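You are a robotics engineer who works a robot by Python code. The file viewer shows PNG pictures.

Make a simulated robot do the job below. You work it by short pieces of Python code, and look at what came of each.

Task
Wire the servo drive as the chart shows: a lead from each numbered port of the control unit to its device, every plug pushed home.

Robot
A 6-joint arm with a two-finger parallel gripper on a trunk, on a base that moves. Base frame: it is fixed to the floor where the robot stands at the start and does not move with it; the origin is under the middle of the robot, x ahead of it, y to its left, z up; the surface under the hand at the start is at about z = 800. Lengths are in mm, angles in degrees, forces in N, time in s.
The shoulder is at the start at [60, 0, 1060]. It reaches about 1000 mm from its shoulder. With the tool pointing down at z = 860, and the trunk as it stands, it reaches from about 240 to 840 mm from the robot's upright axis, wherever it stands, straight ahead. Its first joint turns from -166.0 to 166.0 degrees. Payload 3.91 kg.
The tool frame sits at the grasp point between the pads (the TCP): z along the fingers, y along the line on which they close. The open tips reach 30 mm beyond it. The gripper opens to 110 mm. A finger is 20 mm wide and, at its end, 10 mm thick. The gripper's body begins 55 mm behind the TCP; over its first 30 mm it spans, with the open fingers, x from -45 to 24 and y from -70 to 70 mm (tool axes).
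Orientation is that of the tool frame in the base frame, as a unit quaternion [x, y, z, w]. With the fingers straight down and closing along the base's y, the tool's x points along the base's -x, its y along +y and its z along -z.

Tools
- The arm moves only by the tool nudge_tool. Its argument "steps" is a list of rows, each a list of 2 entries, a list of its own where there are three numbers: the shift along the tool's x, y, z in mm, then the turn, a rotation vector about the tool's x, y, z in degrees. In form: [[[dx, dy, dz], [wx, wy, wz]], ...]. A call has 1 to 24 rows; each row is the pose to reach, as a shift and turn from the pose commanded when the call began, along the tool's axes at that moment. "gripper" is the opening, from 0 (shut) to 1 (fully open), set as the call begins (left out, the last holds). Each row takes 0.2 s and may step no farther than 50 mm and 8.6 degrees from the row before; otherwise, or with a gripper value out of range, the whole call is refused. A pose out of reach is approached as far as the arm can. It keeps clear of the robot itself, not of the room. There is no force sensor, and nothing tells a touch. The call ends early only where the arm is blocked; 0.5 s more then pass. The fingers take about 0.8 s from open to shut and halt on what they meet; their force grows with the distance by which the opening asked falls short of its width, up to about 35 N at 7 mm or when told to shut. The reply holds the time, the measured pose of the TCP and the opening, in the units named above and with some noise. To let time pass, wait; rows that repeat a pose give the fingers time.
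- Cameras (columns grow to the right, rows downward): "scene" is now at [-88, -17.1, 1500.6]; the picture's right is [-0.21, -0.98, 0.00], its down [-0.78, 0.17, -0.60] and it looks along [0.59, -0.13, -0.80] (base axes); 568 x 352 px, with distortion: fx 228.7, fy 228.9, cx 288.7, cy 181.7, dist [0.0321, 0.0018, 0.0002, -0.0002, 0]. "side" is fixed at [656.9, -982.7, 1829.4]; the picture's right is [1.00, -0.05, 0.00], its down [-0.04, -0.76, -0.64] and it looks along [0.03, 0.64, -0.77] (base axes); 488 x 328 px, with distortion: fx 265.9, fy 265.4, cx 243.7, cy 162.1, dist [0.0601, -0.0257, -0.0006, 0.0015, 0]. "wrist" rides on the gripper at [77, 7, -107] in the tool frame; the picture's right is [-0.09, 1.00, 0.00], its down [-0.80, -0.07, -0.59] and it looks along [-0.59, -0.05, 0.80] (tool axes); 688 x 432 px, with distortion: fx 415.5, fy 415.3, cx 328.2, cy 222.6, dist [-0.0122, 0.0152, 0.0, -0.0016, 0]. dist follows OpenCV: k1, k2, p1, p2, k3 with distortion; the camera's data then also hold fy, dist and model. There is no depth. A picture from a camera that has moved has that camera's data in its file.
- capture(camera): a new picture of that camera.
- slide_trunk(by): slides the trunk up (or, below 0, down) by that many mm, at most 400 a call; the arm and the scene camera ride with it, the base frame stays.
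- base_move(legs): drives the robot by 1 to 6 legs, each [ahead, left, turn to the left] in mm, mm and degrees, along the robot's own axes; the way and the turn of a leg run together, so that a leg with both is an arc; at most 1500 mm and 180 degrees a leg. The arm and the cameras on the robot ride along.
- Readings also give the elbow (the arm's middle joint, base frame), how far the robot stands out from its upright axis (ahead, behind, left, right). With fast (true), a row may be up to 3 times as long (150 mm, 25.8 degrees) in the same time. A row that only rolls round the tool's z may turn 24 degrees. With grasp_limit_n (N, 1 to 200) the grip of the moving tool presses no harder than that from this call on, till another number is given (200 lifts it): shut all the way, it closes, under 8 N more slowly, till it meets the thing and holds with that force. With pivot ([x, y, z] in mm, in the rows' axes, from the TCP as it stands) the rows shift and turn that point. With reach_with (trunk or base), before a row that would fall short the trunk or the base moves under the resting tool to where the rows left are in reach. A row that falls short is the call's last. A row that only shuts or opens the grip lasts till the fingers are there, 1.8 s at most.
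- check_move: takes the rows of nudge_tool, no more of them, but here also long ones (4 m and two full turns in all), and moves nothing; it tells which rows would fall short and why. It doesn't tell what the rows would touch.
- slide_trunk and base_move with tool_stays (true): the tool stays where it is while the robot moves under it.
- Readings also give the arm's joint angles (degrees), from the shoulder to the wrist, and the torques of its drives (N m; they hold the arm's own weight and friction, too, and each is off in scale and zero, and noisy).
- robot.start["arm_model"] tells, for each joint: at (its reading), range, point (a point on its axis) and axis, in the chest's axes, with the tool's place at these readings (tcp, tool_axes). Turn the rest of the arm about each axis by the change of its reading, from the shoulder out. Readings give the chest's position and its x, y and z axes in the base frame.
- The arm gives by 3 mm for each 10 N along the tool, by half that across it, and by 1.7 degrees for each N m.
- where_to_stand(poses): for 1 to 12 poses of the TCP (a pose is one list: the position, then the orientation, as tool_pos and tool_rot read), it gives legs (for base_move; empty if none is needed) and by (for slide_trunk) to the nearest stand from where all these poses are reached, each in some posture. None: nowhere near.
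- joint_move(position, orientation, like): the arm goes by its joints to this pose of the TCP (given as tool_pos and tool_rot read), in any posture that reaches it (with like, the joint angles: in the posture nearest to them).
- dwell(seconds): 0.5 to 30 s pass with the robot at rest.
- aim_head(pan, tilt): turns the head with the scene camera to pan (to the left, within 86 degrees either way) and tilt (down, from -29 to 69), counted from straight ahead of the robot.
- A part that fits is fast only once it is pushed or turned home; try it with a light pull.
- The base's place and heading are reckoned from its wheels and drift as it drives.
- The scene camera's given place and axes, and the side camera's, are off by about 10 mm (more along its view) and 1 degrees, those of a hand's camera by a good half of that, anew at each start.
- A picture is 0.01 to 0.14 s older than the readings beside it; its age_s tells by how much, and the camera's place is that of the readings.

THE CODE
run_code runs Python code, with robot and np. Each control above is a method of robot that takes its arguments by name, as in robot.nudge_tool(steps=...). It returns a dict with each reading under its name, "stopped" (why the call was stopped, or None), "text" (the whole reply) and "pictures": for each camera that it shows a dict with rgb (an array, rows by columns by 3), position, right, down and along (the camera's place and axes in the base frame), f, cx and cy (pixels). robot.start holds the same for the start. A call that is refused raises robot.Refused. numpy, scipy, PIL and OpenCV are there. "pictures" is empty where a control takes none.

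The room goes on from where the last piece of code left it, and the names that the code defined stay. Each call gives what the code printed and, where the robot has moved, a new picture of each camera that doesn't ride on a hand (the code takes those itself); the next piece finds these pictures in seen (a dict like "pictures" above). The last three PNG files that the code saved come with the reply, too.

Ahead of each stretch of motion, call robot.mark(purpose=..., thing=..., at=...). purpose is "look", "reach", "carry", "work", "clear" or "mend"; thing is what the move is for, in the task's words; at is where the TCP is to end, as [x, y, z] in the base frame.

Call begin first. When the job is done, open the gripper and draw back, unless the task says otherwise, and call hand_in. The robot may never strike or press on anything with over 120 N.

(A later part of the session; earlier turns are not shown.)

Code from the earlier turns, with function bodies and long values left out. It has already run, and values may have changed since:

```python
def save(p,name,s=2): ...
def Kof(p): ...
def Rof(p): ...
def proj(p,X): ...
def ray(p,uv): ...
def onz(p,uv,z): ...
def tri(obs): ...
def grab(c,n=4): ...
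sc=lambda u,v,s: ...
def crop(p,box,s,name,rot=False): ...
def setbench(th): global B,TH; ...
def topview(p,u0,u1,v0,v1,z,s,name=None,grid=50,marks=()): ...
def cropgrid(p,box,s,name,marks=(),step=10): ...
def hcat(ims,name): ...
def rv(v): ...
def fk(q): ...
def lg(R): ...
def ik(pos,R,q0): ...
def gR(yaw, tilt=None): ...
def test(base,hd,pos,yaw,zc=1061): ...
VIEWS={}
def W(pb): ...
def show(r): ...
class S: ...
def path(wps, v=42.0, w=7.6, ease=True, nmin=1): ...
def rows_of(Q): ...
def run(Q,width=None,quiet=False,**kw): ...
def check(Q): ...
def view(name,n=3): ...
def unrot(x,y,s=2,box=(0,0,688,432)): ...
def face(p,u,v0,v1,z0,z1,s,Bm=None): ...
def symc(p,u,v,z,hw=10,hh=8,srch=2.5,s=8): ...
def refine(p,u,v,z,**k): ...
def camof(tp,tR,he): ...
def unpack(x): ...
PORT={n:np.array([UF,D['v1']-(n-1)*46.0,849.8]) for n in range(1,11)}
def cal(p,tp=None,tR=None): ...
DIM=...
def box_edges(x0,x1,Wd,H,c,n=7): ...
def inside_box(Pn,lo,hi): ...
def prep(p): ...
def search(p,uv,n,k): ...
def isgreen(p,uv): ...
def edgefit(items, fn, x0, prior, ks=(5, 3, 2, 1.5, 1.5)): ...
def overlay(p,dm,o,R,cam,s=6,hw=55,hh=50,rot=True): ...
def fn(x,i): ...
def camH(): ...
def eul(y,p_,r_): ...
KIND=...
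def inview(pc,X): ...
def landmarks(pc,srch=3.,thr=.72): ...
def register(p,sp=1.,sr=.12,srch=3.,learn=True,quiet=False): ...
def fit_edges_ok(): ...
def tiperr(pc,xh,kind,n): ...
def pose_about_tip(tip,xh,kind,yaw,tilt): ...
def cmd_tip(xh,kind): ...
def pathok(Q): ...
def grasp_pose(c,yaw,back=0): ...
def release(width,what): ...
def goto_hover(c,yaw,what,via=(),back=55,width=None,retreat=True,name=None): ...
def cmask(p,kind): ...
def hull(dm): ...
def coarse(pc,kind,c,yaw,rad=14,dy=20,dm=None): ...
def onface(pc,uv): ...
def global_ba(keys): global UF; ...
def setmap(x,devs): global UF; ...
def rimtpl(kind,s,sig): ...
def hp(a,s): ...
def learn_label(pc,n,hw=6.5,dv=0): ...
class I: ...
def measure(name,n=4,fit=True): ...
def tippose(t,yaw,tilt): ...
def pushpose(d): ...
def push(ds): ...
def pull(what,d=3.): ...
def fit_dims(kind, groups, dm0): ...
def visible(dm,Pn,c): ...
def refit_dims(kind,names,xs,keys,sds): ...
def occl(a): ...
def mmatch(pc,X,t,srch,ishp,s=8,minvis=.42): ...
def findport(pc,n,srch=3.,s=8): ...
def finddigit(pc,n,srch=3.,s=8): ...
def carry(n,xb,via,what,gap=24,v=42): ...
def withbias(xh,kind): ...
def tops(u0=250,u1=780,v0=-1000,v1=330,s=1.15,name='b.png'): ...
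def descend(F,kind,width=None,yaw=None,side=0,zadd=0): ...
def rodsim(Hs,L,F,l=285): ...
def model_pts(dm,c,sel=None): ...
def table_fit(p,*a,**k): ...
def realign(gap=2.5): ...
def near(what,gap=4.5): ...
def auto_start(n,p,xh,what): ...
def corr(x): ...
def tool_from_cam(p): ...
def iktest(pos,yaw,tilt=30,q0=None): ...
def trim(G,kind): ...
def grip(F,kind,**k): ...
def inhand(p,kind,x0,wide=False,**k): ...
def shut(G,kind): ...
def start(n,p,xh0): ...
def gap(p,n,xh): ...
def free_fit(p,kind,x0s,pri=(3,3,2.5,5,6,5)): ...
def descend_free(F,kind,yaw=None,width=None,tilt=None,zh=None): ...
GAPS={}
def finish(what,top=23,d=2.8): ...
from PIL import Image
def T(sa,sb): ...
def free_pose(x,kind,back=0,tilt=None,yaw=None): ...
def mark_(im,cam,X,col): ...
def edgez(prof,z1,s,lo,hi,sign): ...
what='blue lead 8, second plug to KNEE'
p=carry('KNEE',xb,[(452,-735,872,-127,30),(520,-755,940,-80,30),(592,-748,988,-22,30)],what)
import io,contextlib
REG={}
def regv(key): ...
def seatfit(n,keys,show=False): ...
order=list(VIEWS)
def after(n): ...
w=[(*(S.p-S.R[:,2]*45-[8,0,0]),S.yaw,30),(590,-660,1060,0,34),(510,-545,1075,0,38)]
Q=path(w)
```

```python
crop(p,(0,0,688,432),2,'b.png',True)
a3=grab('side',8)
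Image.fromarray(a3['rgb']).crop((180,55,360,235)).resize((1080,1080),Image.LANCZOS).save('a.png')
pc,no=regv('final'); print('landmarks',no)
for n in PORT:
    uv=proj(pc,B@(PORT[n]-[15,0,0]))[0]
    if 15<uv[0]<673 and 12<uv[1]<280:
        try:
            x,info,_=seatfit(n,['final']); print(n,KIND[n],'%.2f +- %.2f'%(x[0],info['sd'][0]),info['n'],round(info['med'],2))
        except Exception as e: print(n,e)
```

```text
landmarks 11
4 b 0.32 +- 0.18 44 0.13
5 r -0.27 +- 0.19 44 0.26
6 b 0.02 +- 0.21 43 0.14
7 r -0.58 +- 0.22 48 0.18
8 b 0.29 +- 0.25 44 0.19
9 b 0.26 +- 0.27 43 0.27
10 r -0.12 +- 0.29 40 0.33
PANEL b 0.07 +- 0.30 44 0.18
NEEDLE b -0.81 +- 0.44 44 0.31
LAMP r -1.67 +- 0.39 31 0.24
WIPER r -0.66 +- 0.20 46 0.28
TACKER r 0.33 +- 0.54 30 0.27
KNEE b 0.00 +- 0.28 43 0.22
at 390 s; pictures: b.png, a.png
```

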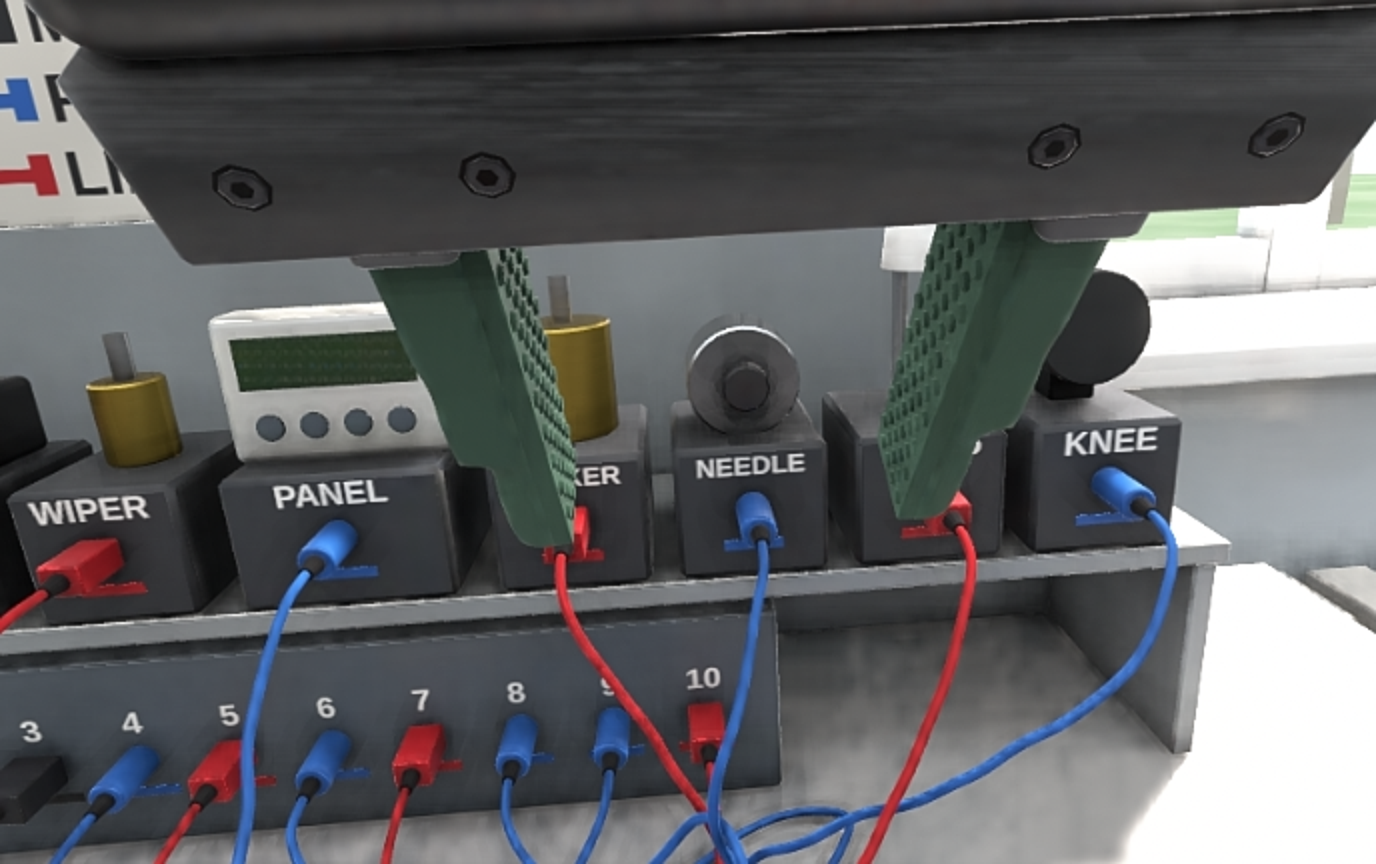

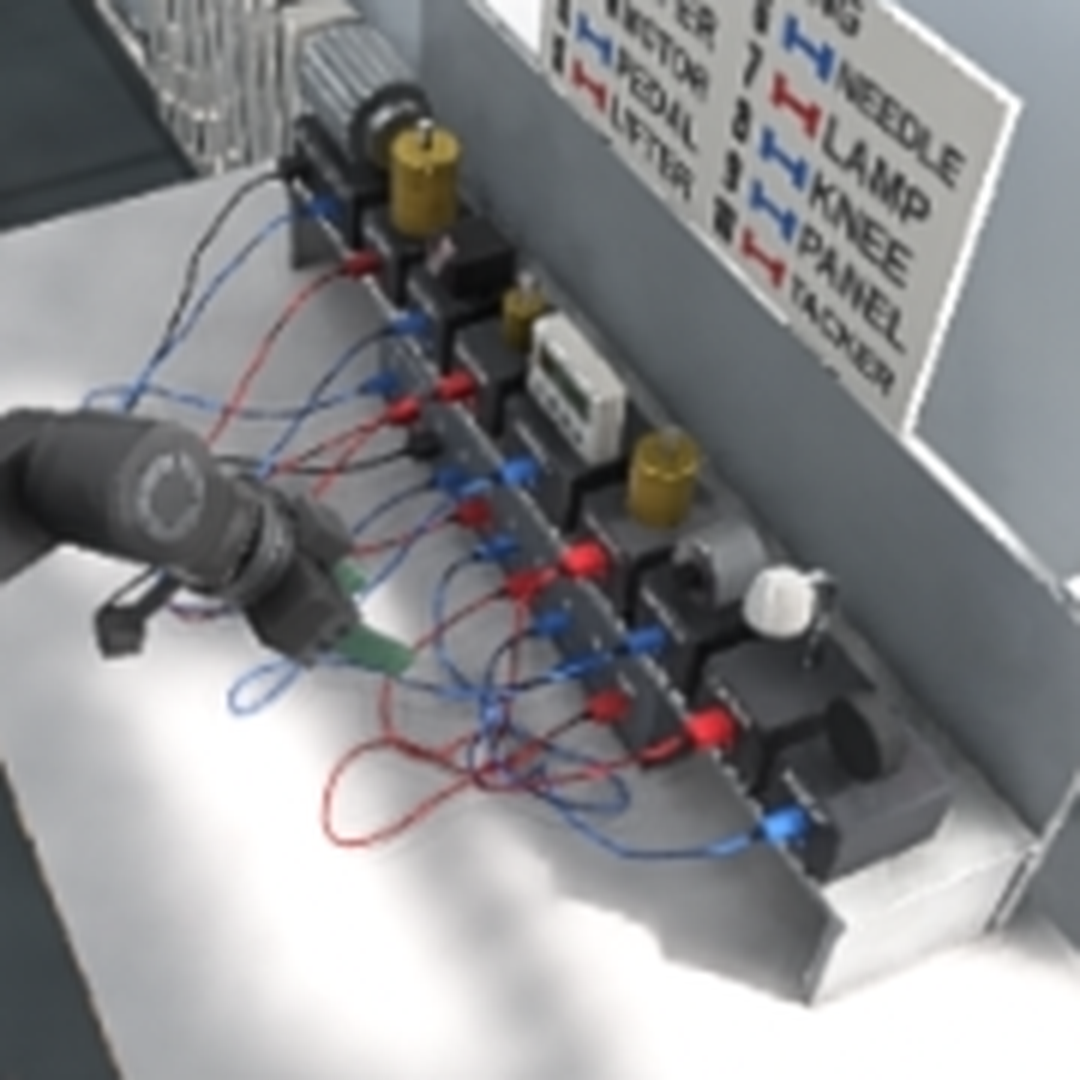

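```python
def seatfit2(n,keys,u0):
    dm=dict(DIM[KIND[n]]); dm['Lt']=0.01; dm['Wt']=1.; dm['Ht']=1.
    pcs=[regv(k)[0] for k in keys]
    def fn(x,i): return dm,B@(PORT[n]+x),B,pcs[i]
    x,info=edgefit(pcs,fn,np.array([u0,0,0.]),[2.,.25,.25],ks=(3,2,1.5,1.5))
    return x,info,overlay(pcs[0],*fn(x,0),s=7,hw=42,hh=42)
ims=[]
for n,keys in (('LAMP',['pre_KNEE','near_KNEE','pull_KNEE']),('TACKER',['pre_NEEDLE','near_NEEDLE','pull_NEEDLE']),('NEEDLE',['pre_LAMP','near_LAMP','pull_LAMP'])):
    for u0 in (0,-1.5,-3):
        x,info,im=seatfit2(n,keys,u0); print(n,u0,np.round(x,2),info['n'],round(info['med'],2))
    ims.append(im)
hcat(ims,'a.png')
x,info,im=seatfit2('LAMP',['final'],0); im.save('b.png')
```

```text
LAMP 0 [-0.89 -0.54  0.04] 137 0.27
LAMP -1.5 [-1.05 -0.61  0.07] 135 0.25
LAMP -3 [-3.23 -0.39 -0.22] 93 0.29
TACKER 0 [-0.67 -0.45  0.04] 140 0.29
TACKER -1.5 [-0.69 -0.45  0.04] 140 0.31
TACKER -3 [-2.6  -0.45  0.01] 95 0.25
NEEDLE 0 [-0.97 -0.68  0.23] 126 0.38
NEEDLE -1.5 [-1.01 -0.7   0.25] 126 0.38
NEEDLE -3 [-3.18 -0.21 -0.01] 95 0.39
at 390 s; pictures: a.png, b.png
```

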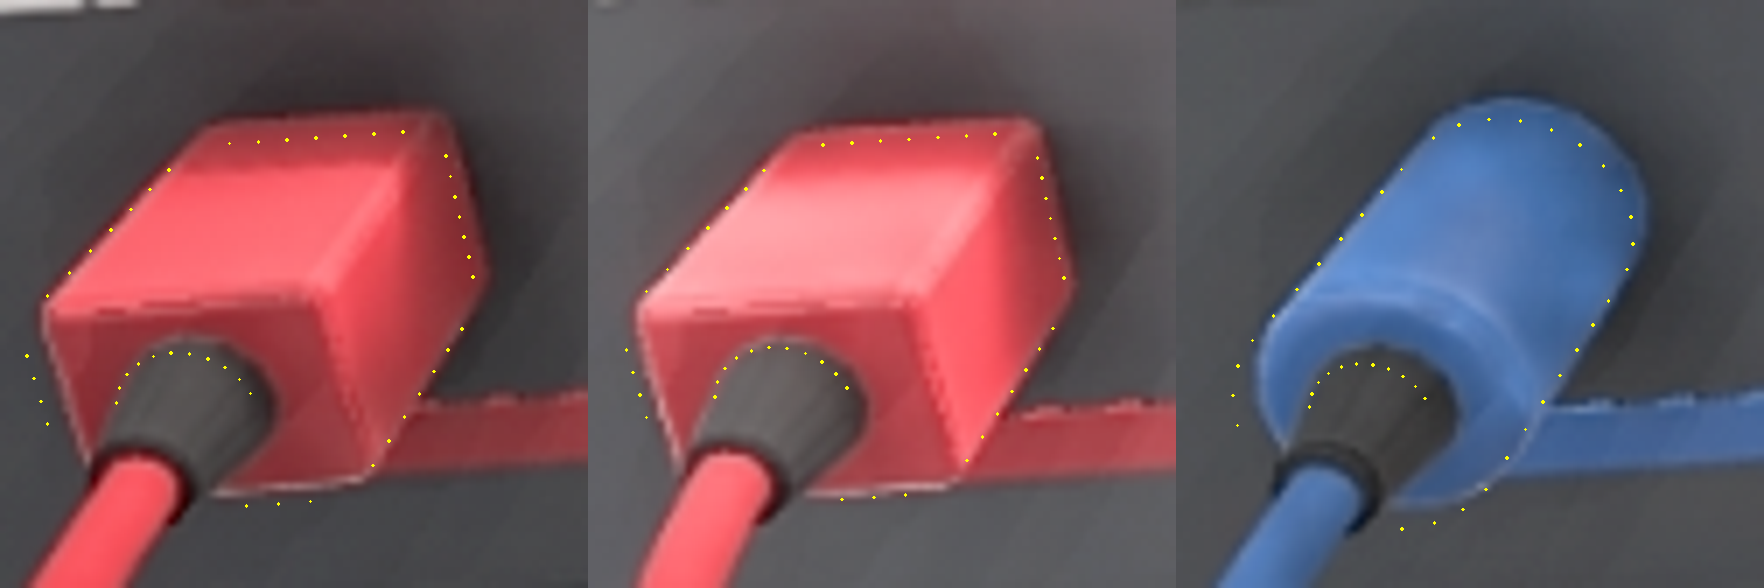

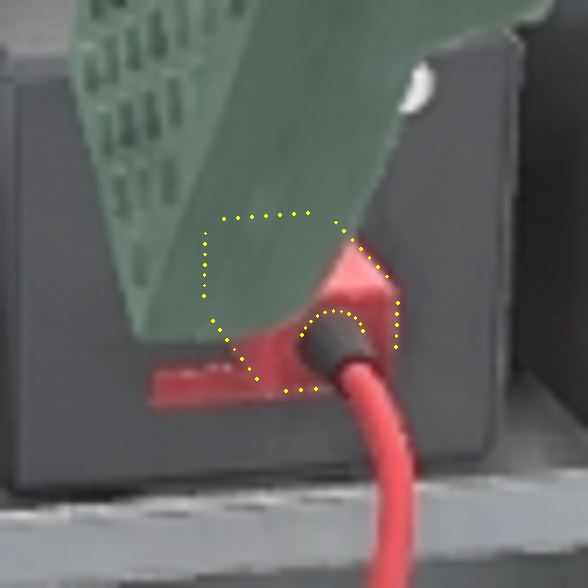

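```python
for n,keys in (('LAMP',['pre_KNEE','near_KNEE','pull_KNEE']),('WIPER',['pre_PANEL','near_PANEL','pull_PANEL']),('LIFTER',['pre_PEDAL','near_PEDAL','pull_PEDAL']),(7,['pre_9','near_9','pull_9']),(5,['pre_7','near_7','pull_7']),('PANEL',['pre_TACKER','near_TACKER','pull_TACKER']),('ENCODER',['pre_LIFTER','near_LIFTER','pull_LIFTER']),('NEEDLE',['pre_LAMP','near_LAMP','pull_LAMP']),('NEEDLE',['pre_LAMP','final']),('LAMP',['pre_KNEE','pull_LAMP']),('TACKER',['pre_NEEDLE','pull_TACKER']),('NEEDLE',['pre_LAMP','pull_NEEDLE']),('PANEL',['pre_TACKER','pull_PANEL']),(7,['pre_9','pull_7'])):
    x,info,im=seatfit2(n,keys,-.3); print(n,keys[:2],np.round(x,2),info['n'],round(info['med'],2))
print(GAPS)
```

```text
LAMP ['pre_KNEE', 'near_KNEE'] [-0.89 -0.55  0.04] 136 0.26
WIPER ['pre_PANEL', 'near_PANEL'] [-0.52 -0.05  0.19] 139 0.22
LIFTER ['pre_PEDAL', 'near_PEDAL'] [-0.89 -0.16  0.21] 136 0.3
7 ['pre_9', 'near_9'] [-0.37 -0.25  0.17] 136 0.23
5 ['pre_7', 'near_7'] [-0.88 -0.19  0.62] 134 0.23
PANEL ['pre_TACKER', 'near_TACKER'] [-0.43 -0.61  0.34] 124 0.32
ENCODER ['pre_LIFTER', 'near_LIFTER'] [-1.06 -0.31  0.58] 125 0.28
NEEDLE ['pre_LAMP', 'near_LAMP'] [-0.99 -0.69  0.24] 126 0.4
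NEEDLE ['pre_LAMP', 'final'] [-0.08 -0.2  -0.15] 86 0.4
LAMP ['pre_KNEE', 'pull_LAMP'] [-0.   -0.04 -0.43] 90 0.42
TACKER ['pre_NEEDLE', 'pull_TACKER'] [-0.65 -0.31 -0.08] 90 0.37
NEEDLE ['pre_LAMP', 'pull_NEEDLE'] [-0.05 -0.1  -0.2 ] 87 0.5
PANEL ['pre_TACKER', 'pull_PANEL'] [ 0.28 -0.2   0.17] 84 0.26
7 ['pre_9', 'pull_7'] [-0.16 -0.08  0.08] 90 0.3
{'WIPER': (np.float64(-0.5740848764398834), np.float64(-0.3549714817829681)), 'PEDAL': (np.float64(-0.7890632698331501), np.float64(-0.5672271630529622)), 6: (np.float64(-0.9724673561548798), np.float64(-0.937012626309297)), 10: (np.float64(-0.5579420632153642), np.float64(-0.39943712214210336)), 7: (np.float64(-0.29170282095890343), np.float64(-0.31691285669137415)), 8: (np.float64(-0.8080845227099189), np.float64(-0.852918330096827)), 9: (np.float64(-0.539436164983158), np.float64(-0.7812366627206302)), 'PANEL': (np.float64(-0.9861739862852801), np.float64(-0.8752880116843471)), 'TACKER': (np.float64(-0.40327169977933863), np.float64(-0.05007546734816515)), 'NEEDLE': (np.float64(-0.5896533289351282), np.float64(-0.43225056064568435)), 'LAMP': (np.float64(-0.2935760091335169), np.float64(0.03287718241733728)), 'KNEE': (np.float64(-0.7652451628606514), np.float64(-0.6708710417100292))}
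at 390 s; pictures: none, as the robot has not moved
```

Request:
hand_in()

```text
Handed in.
```

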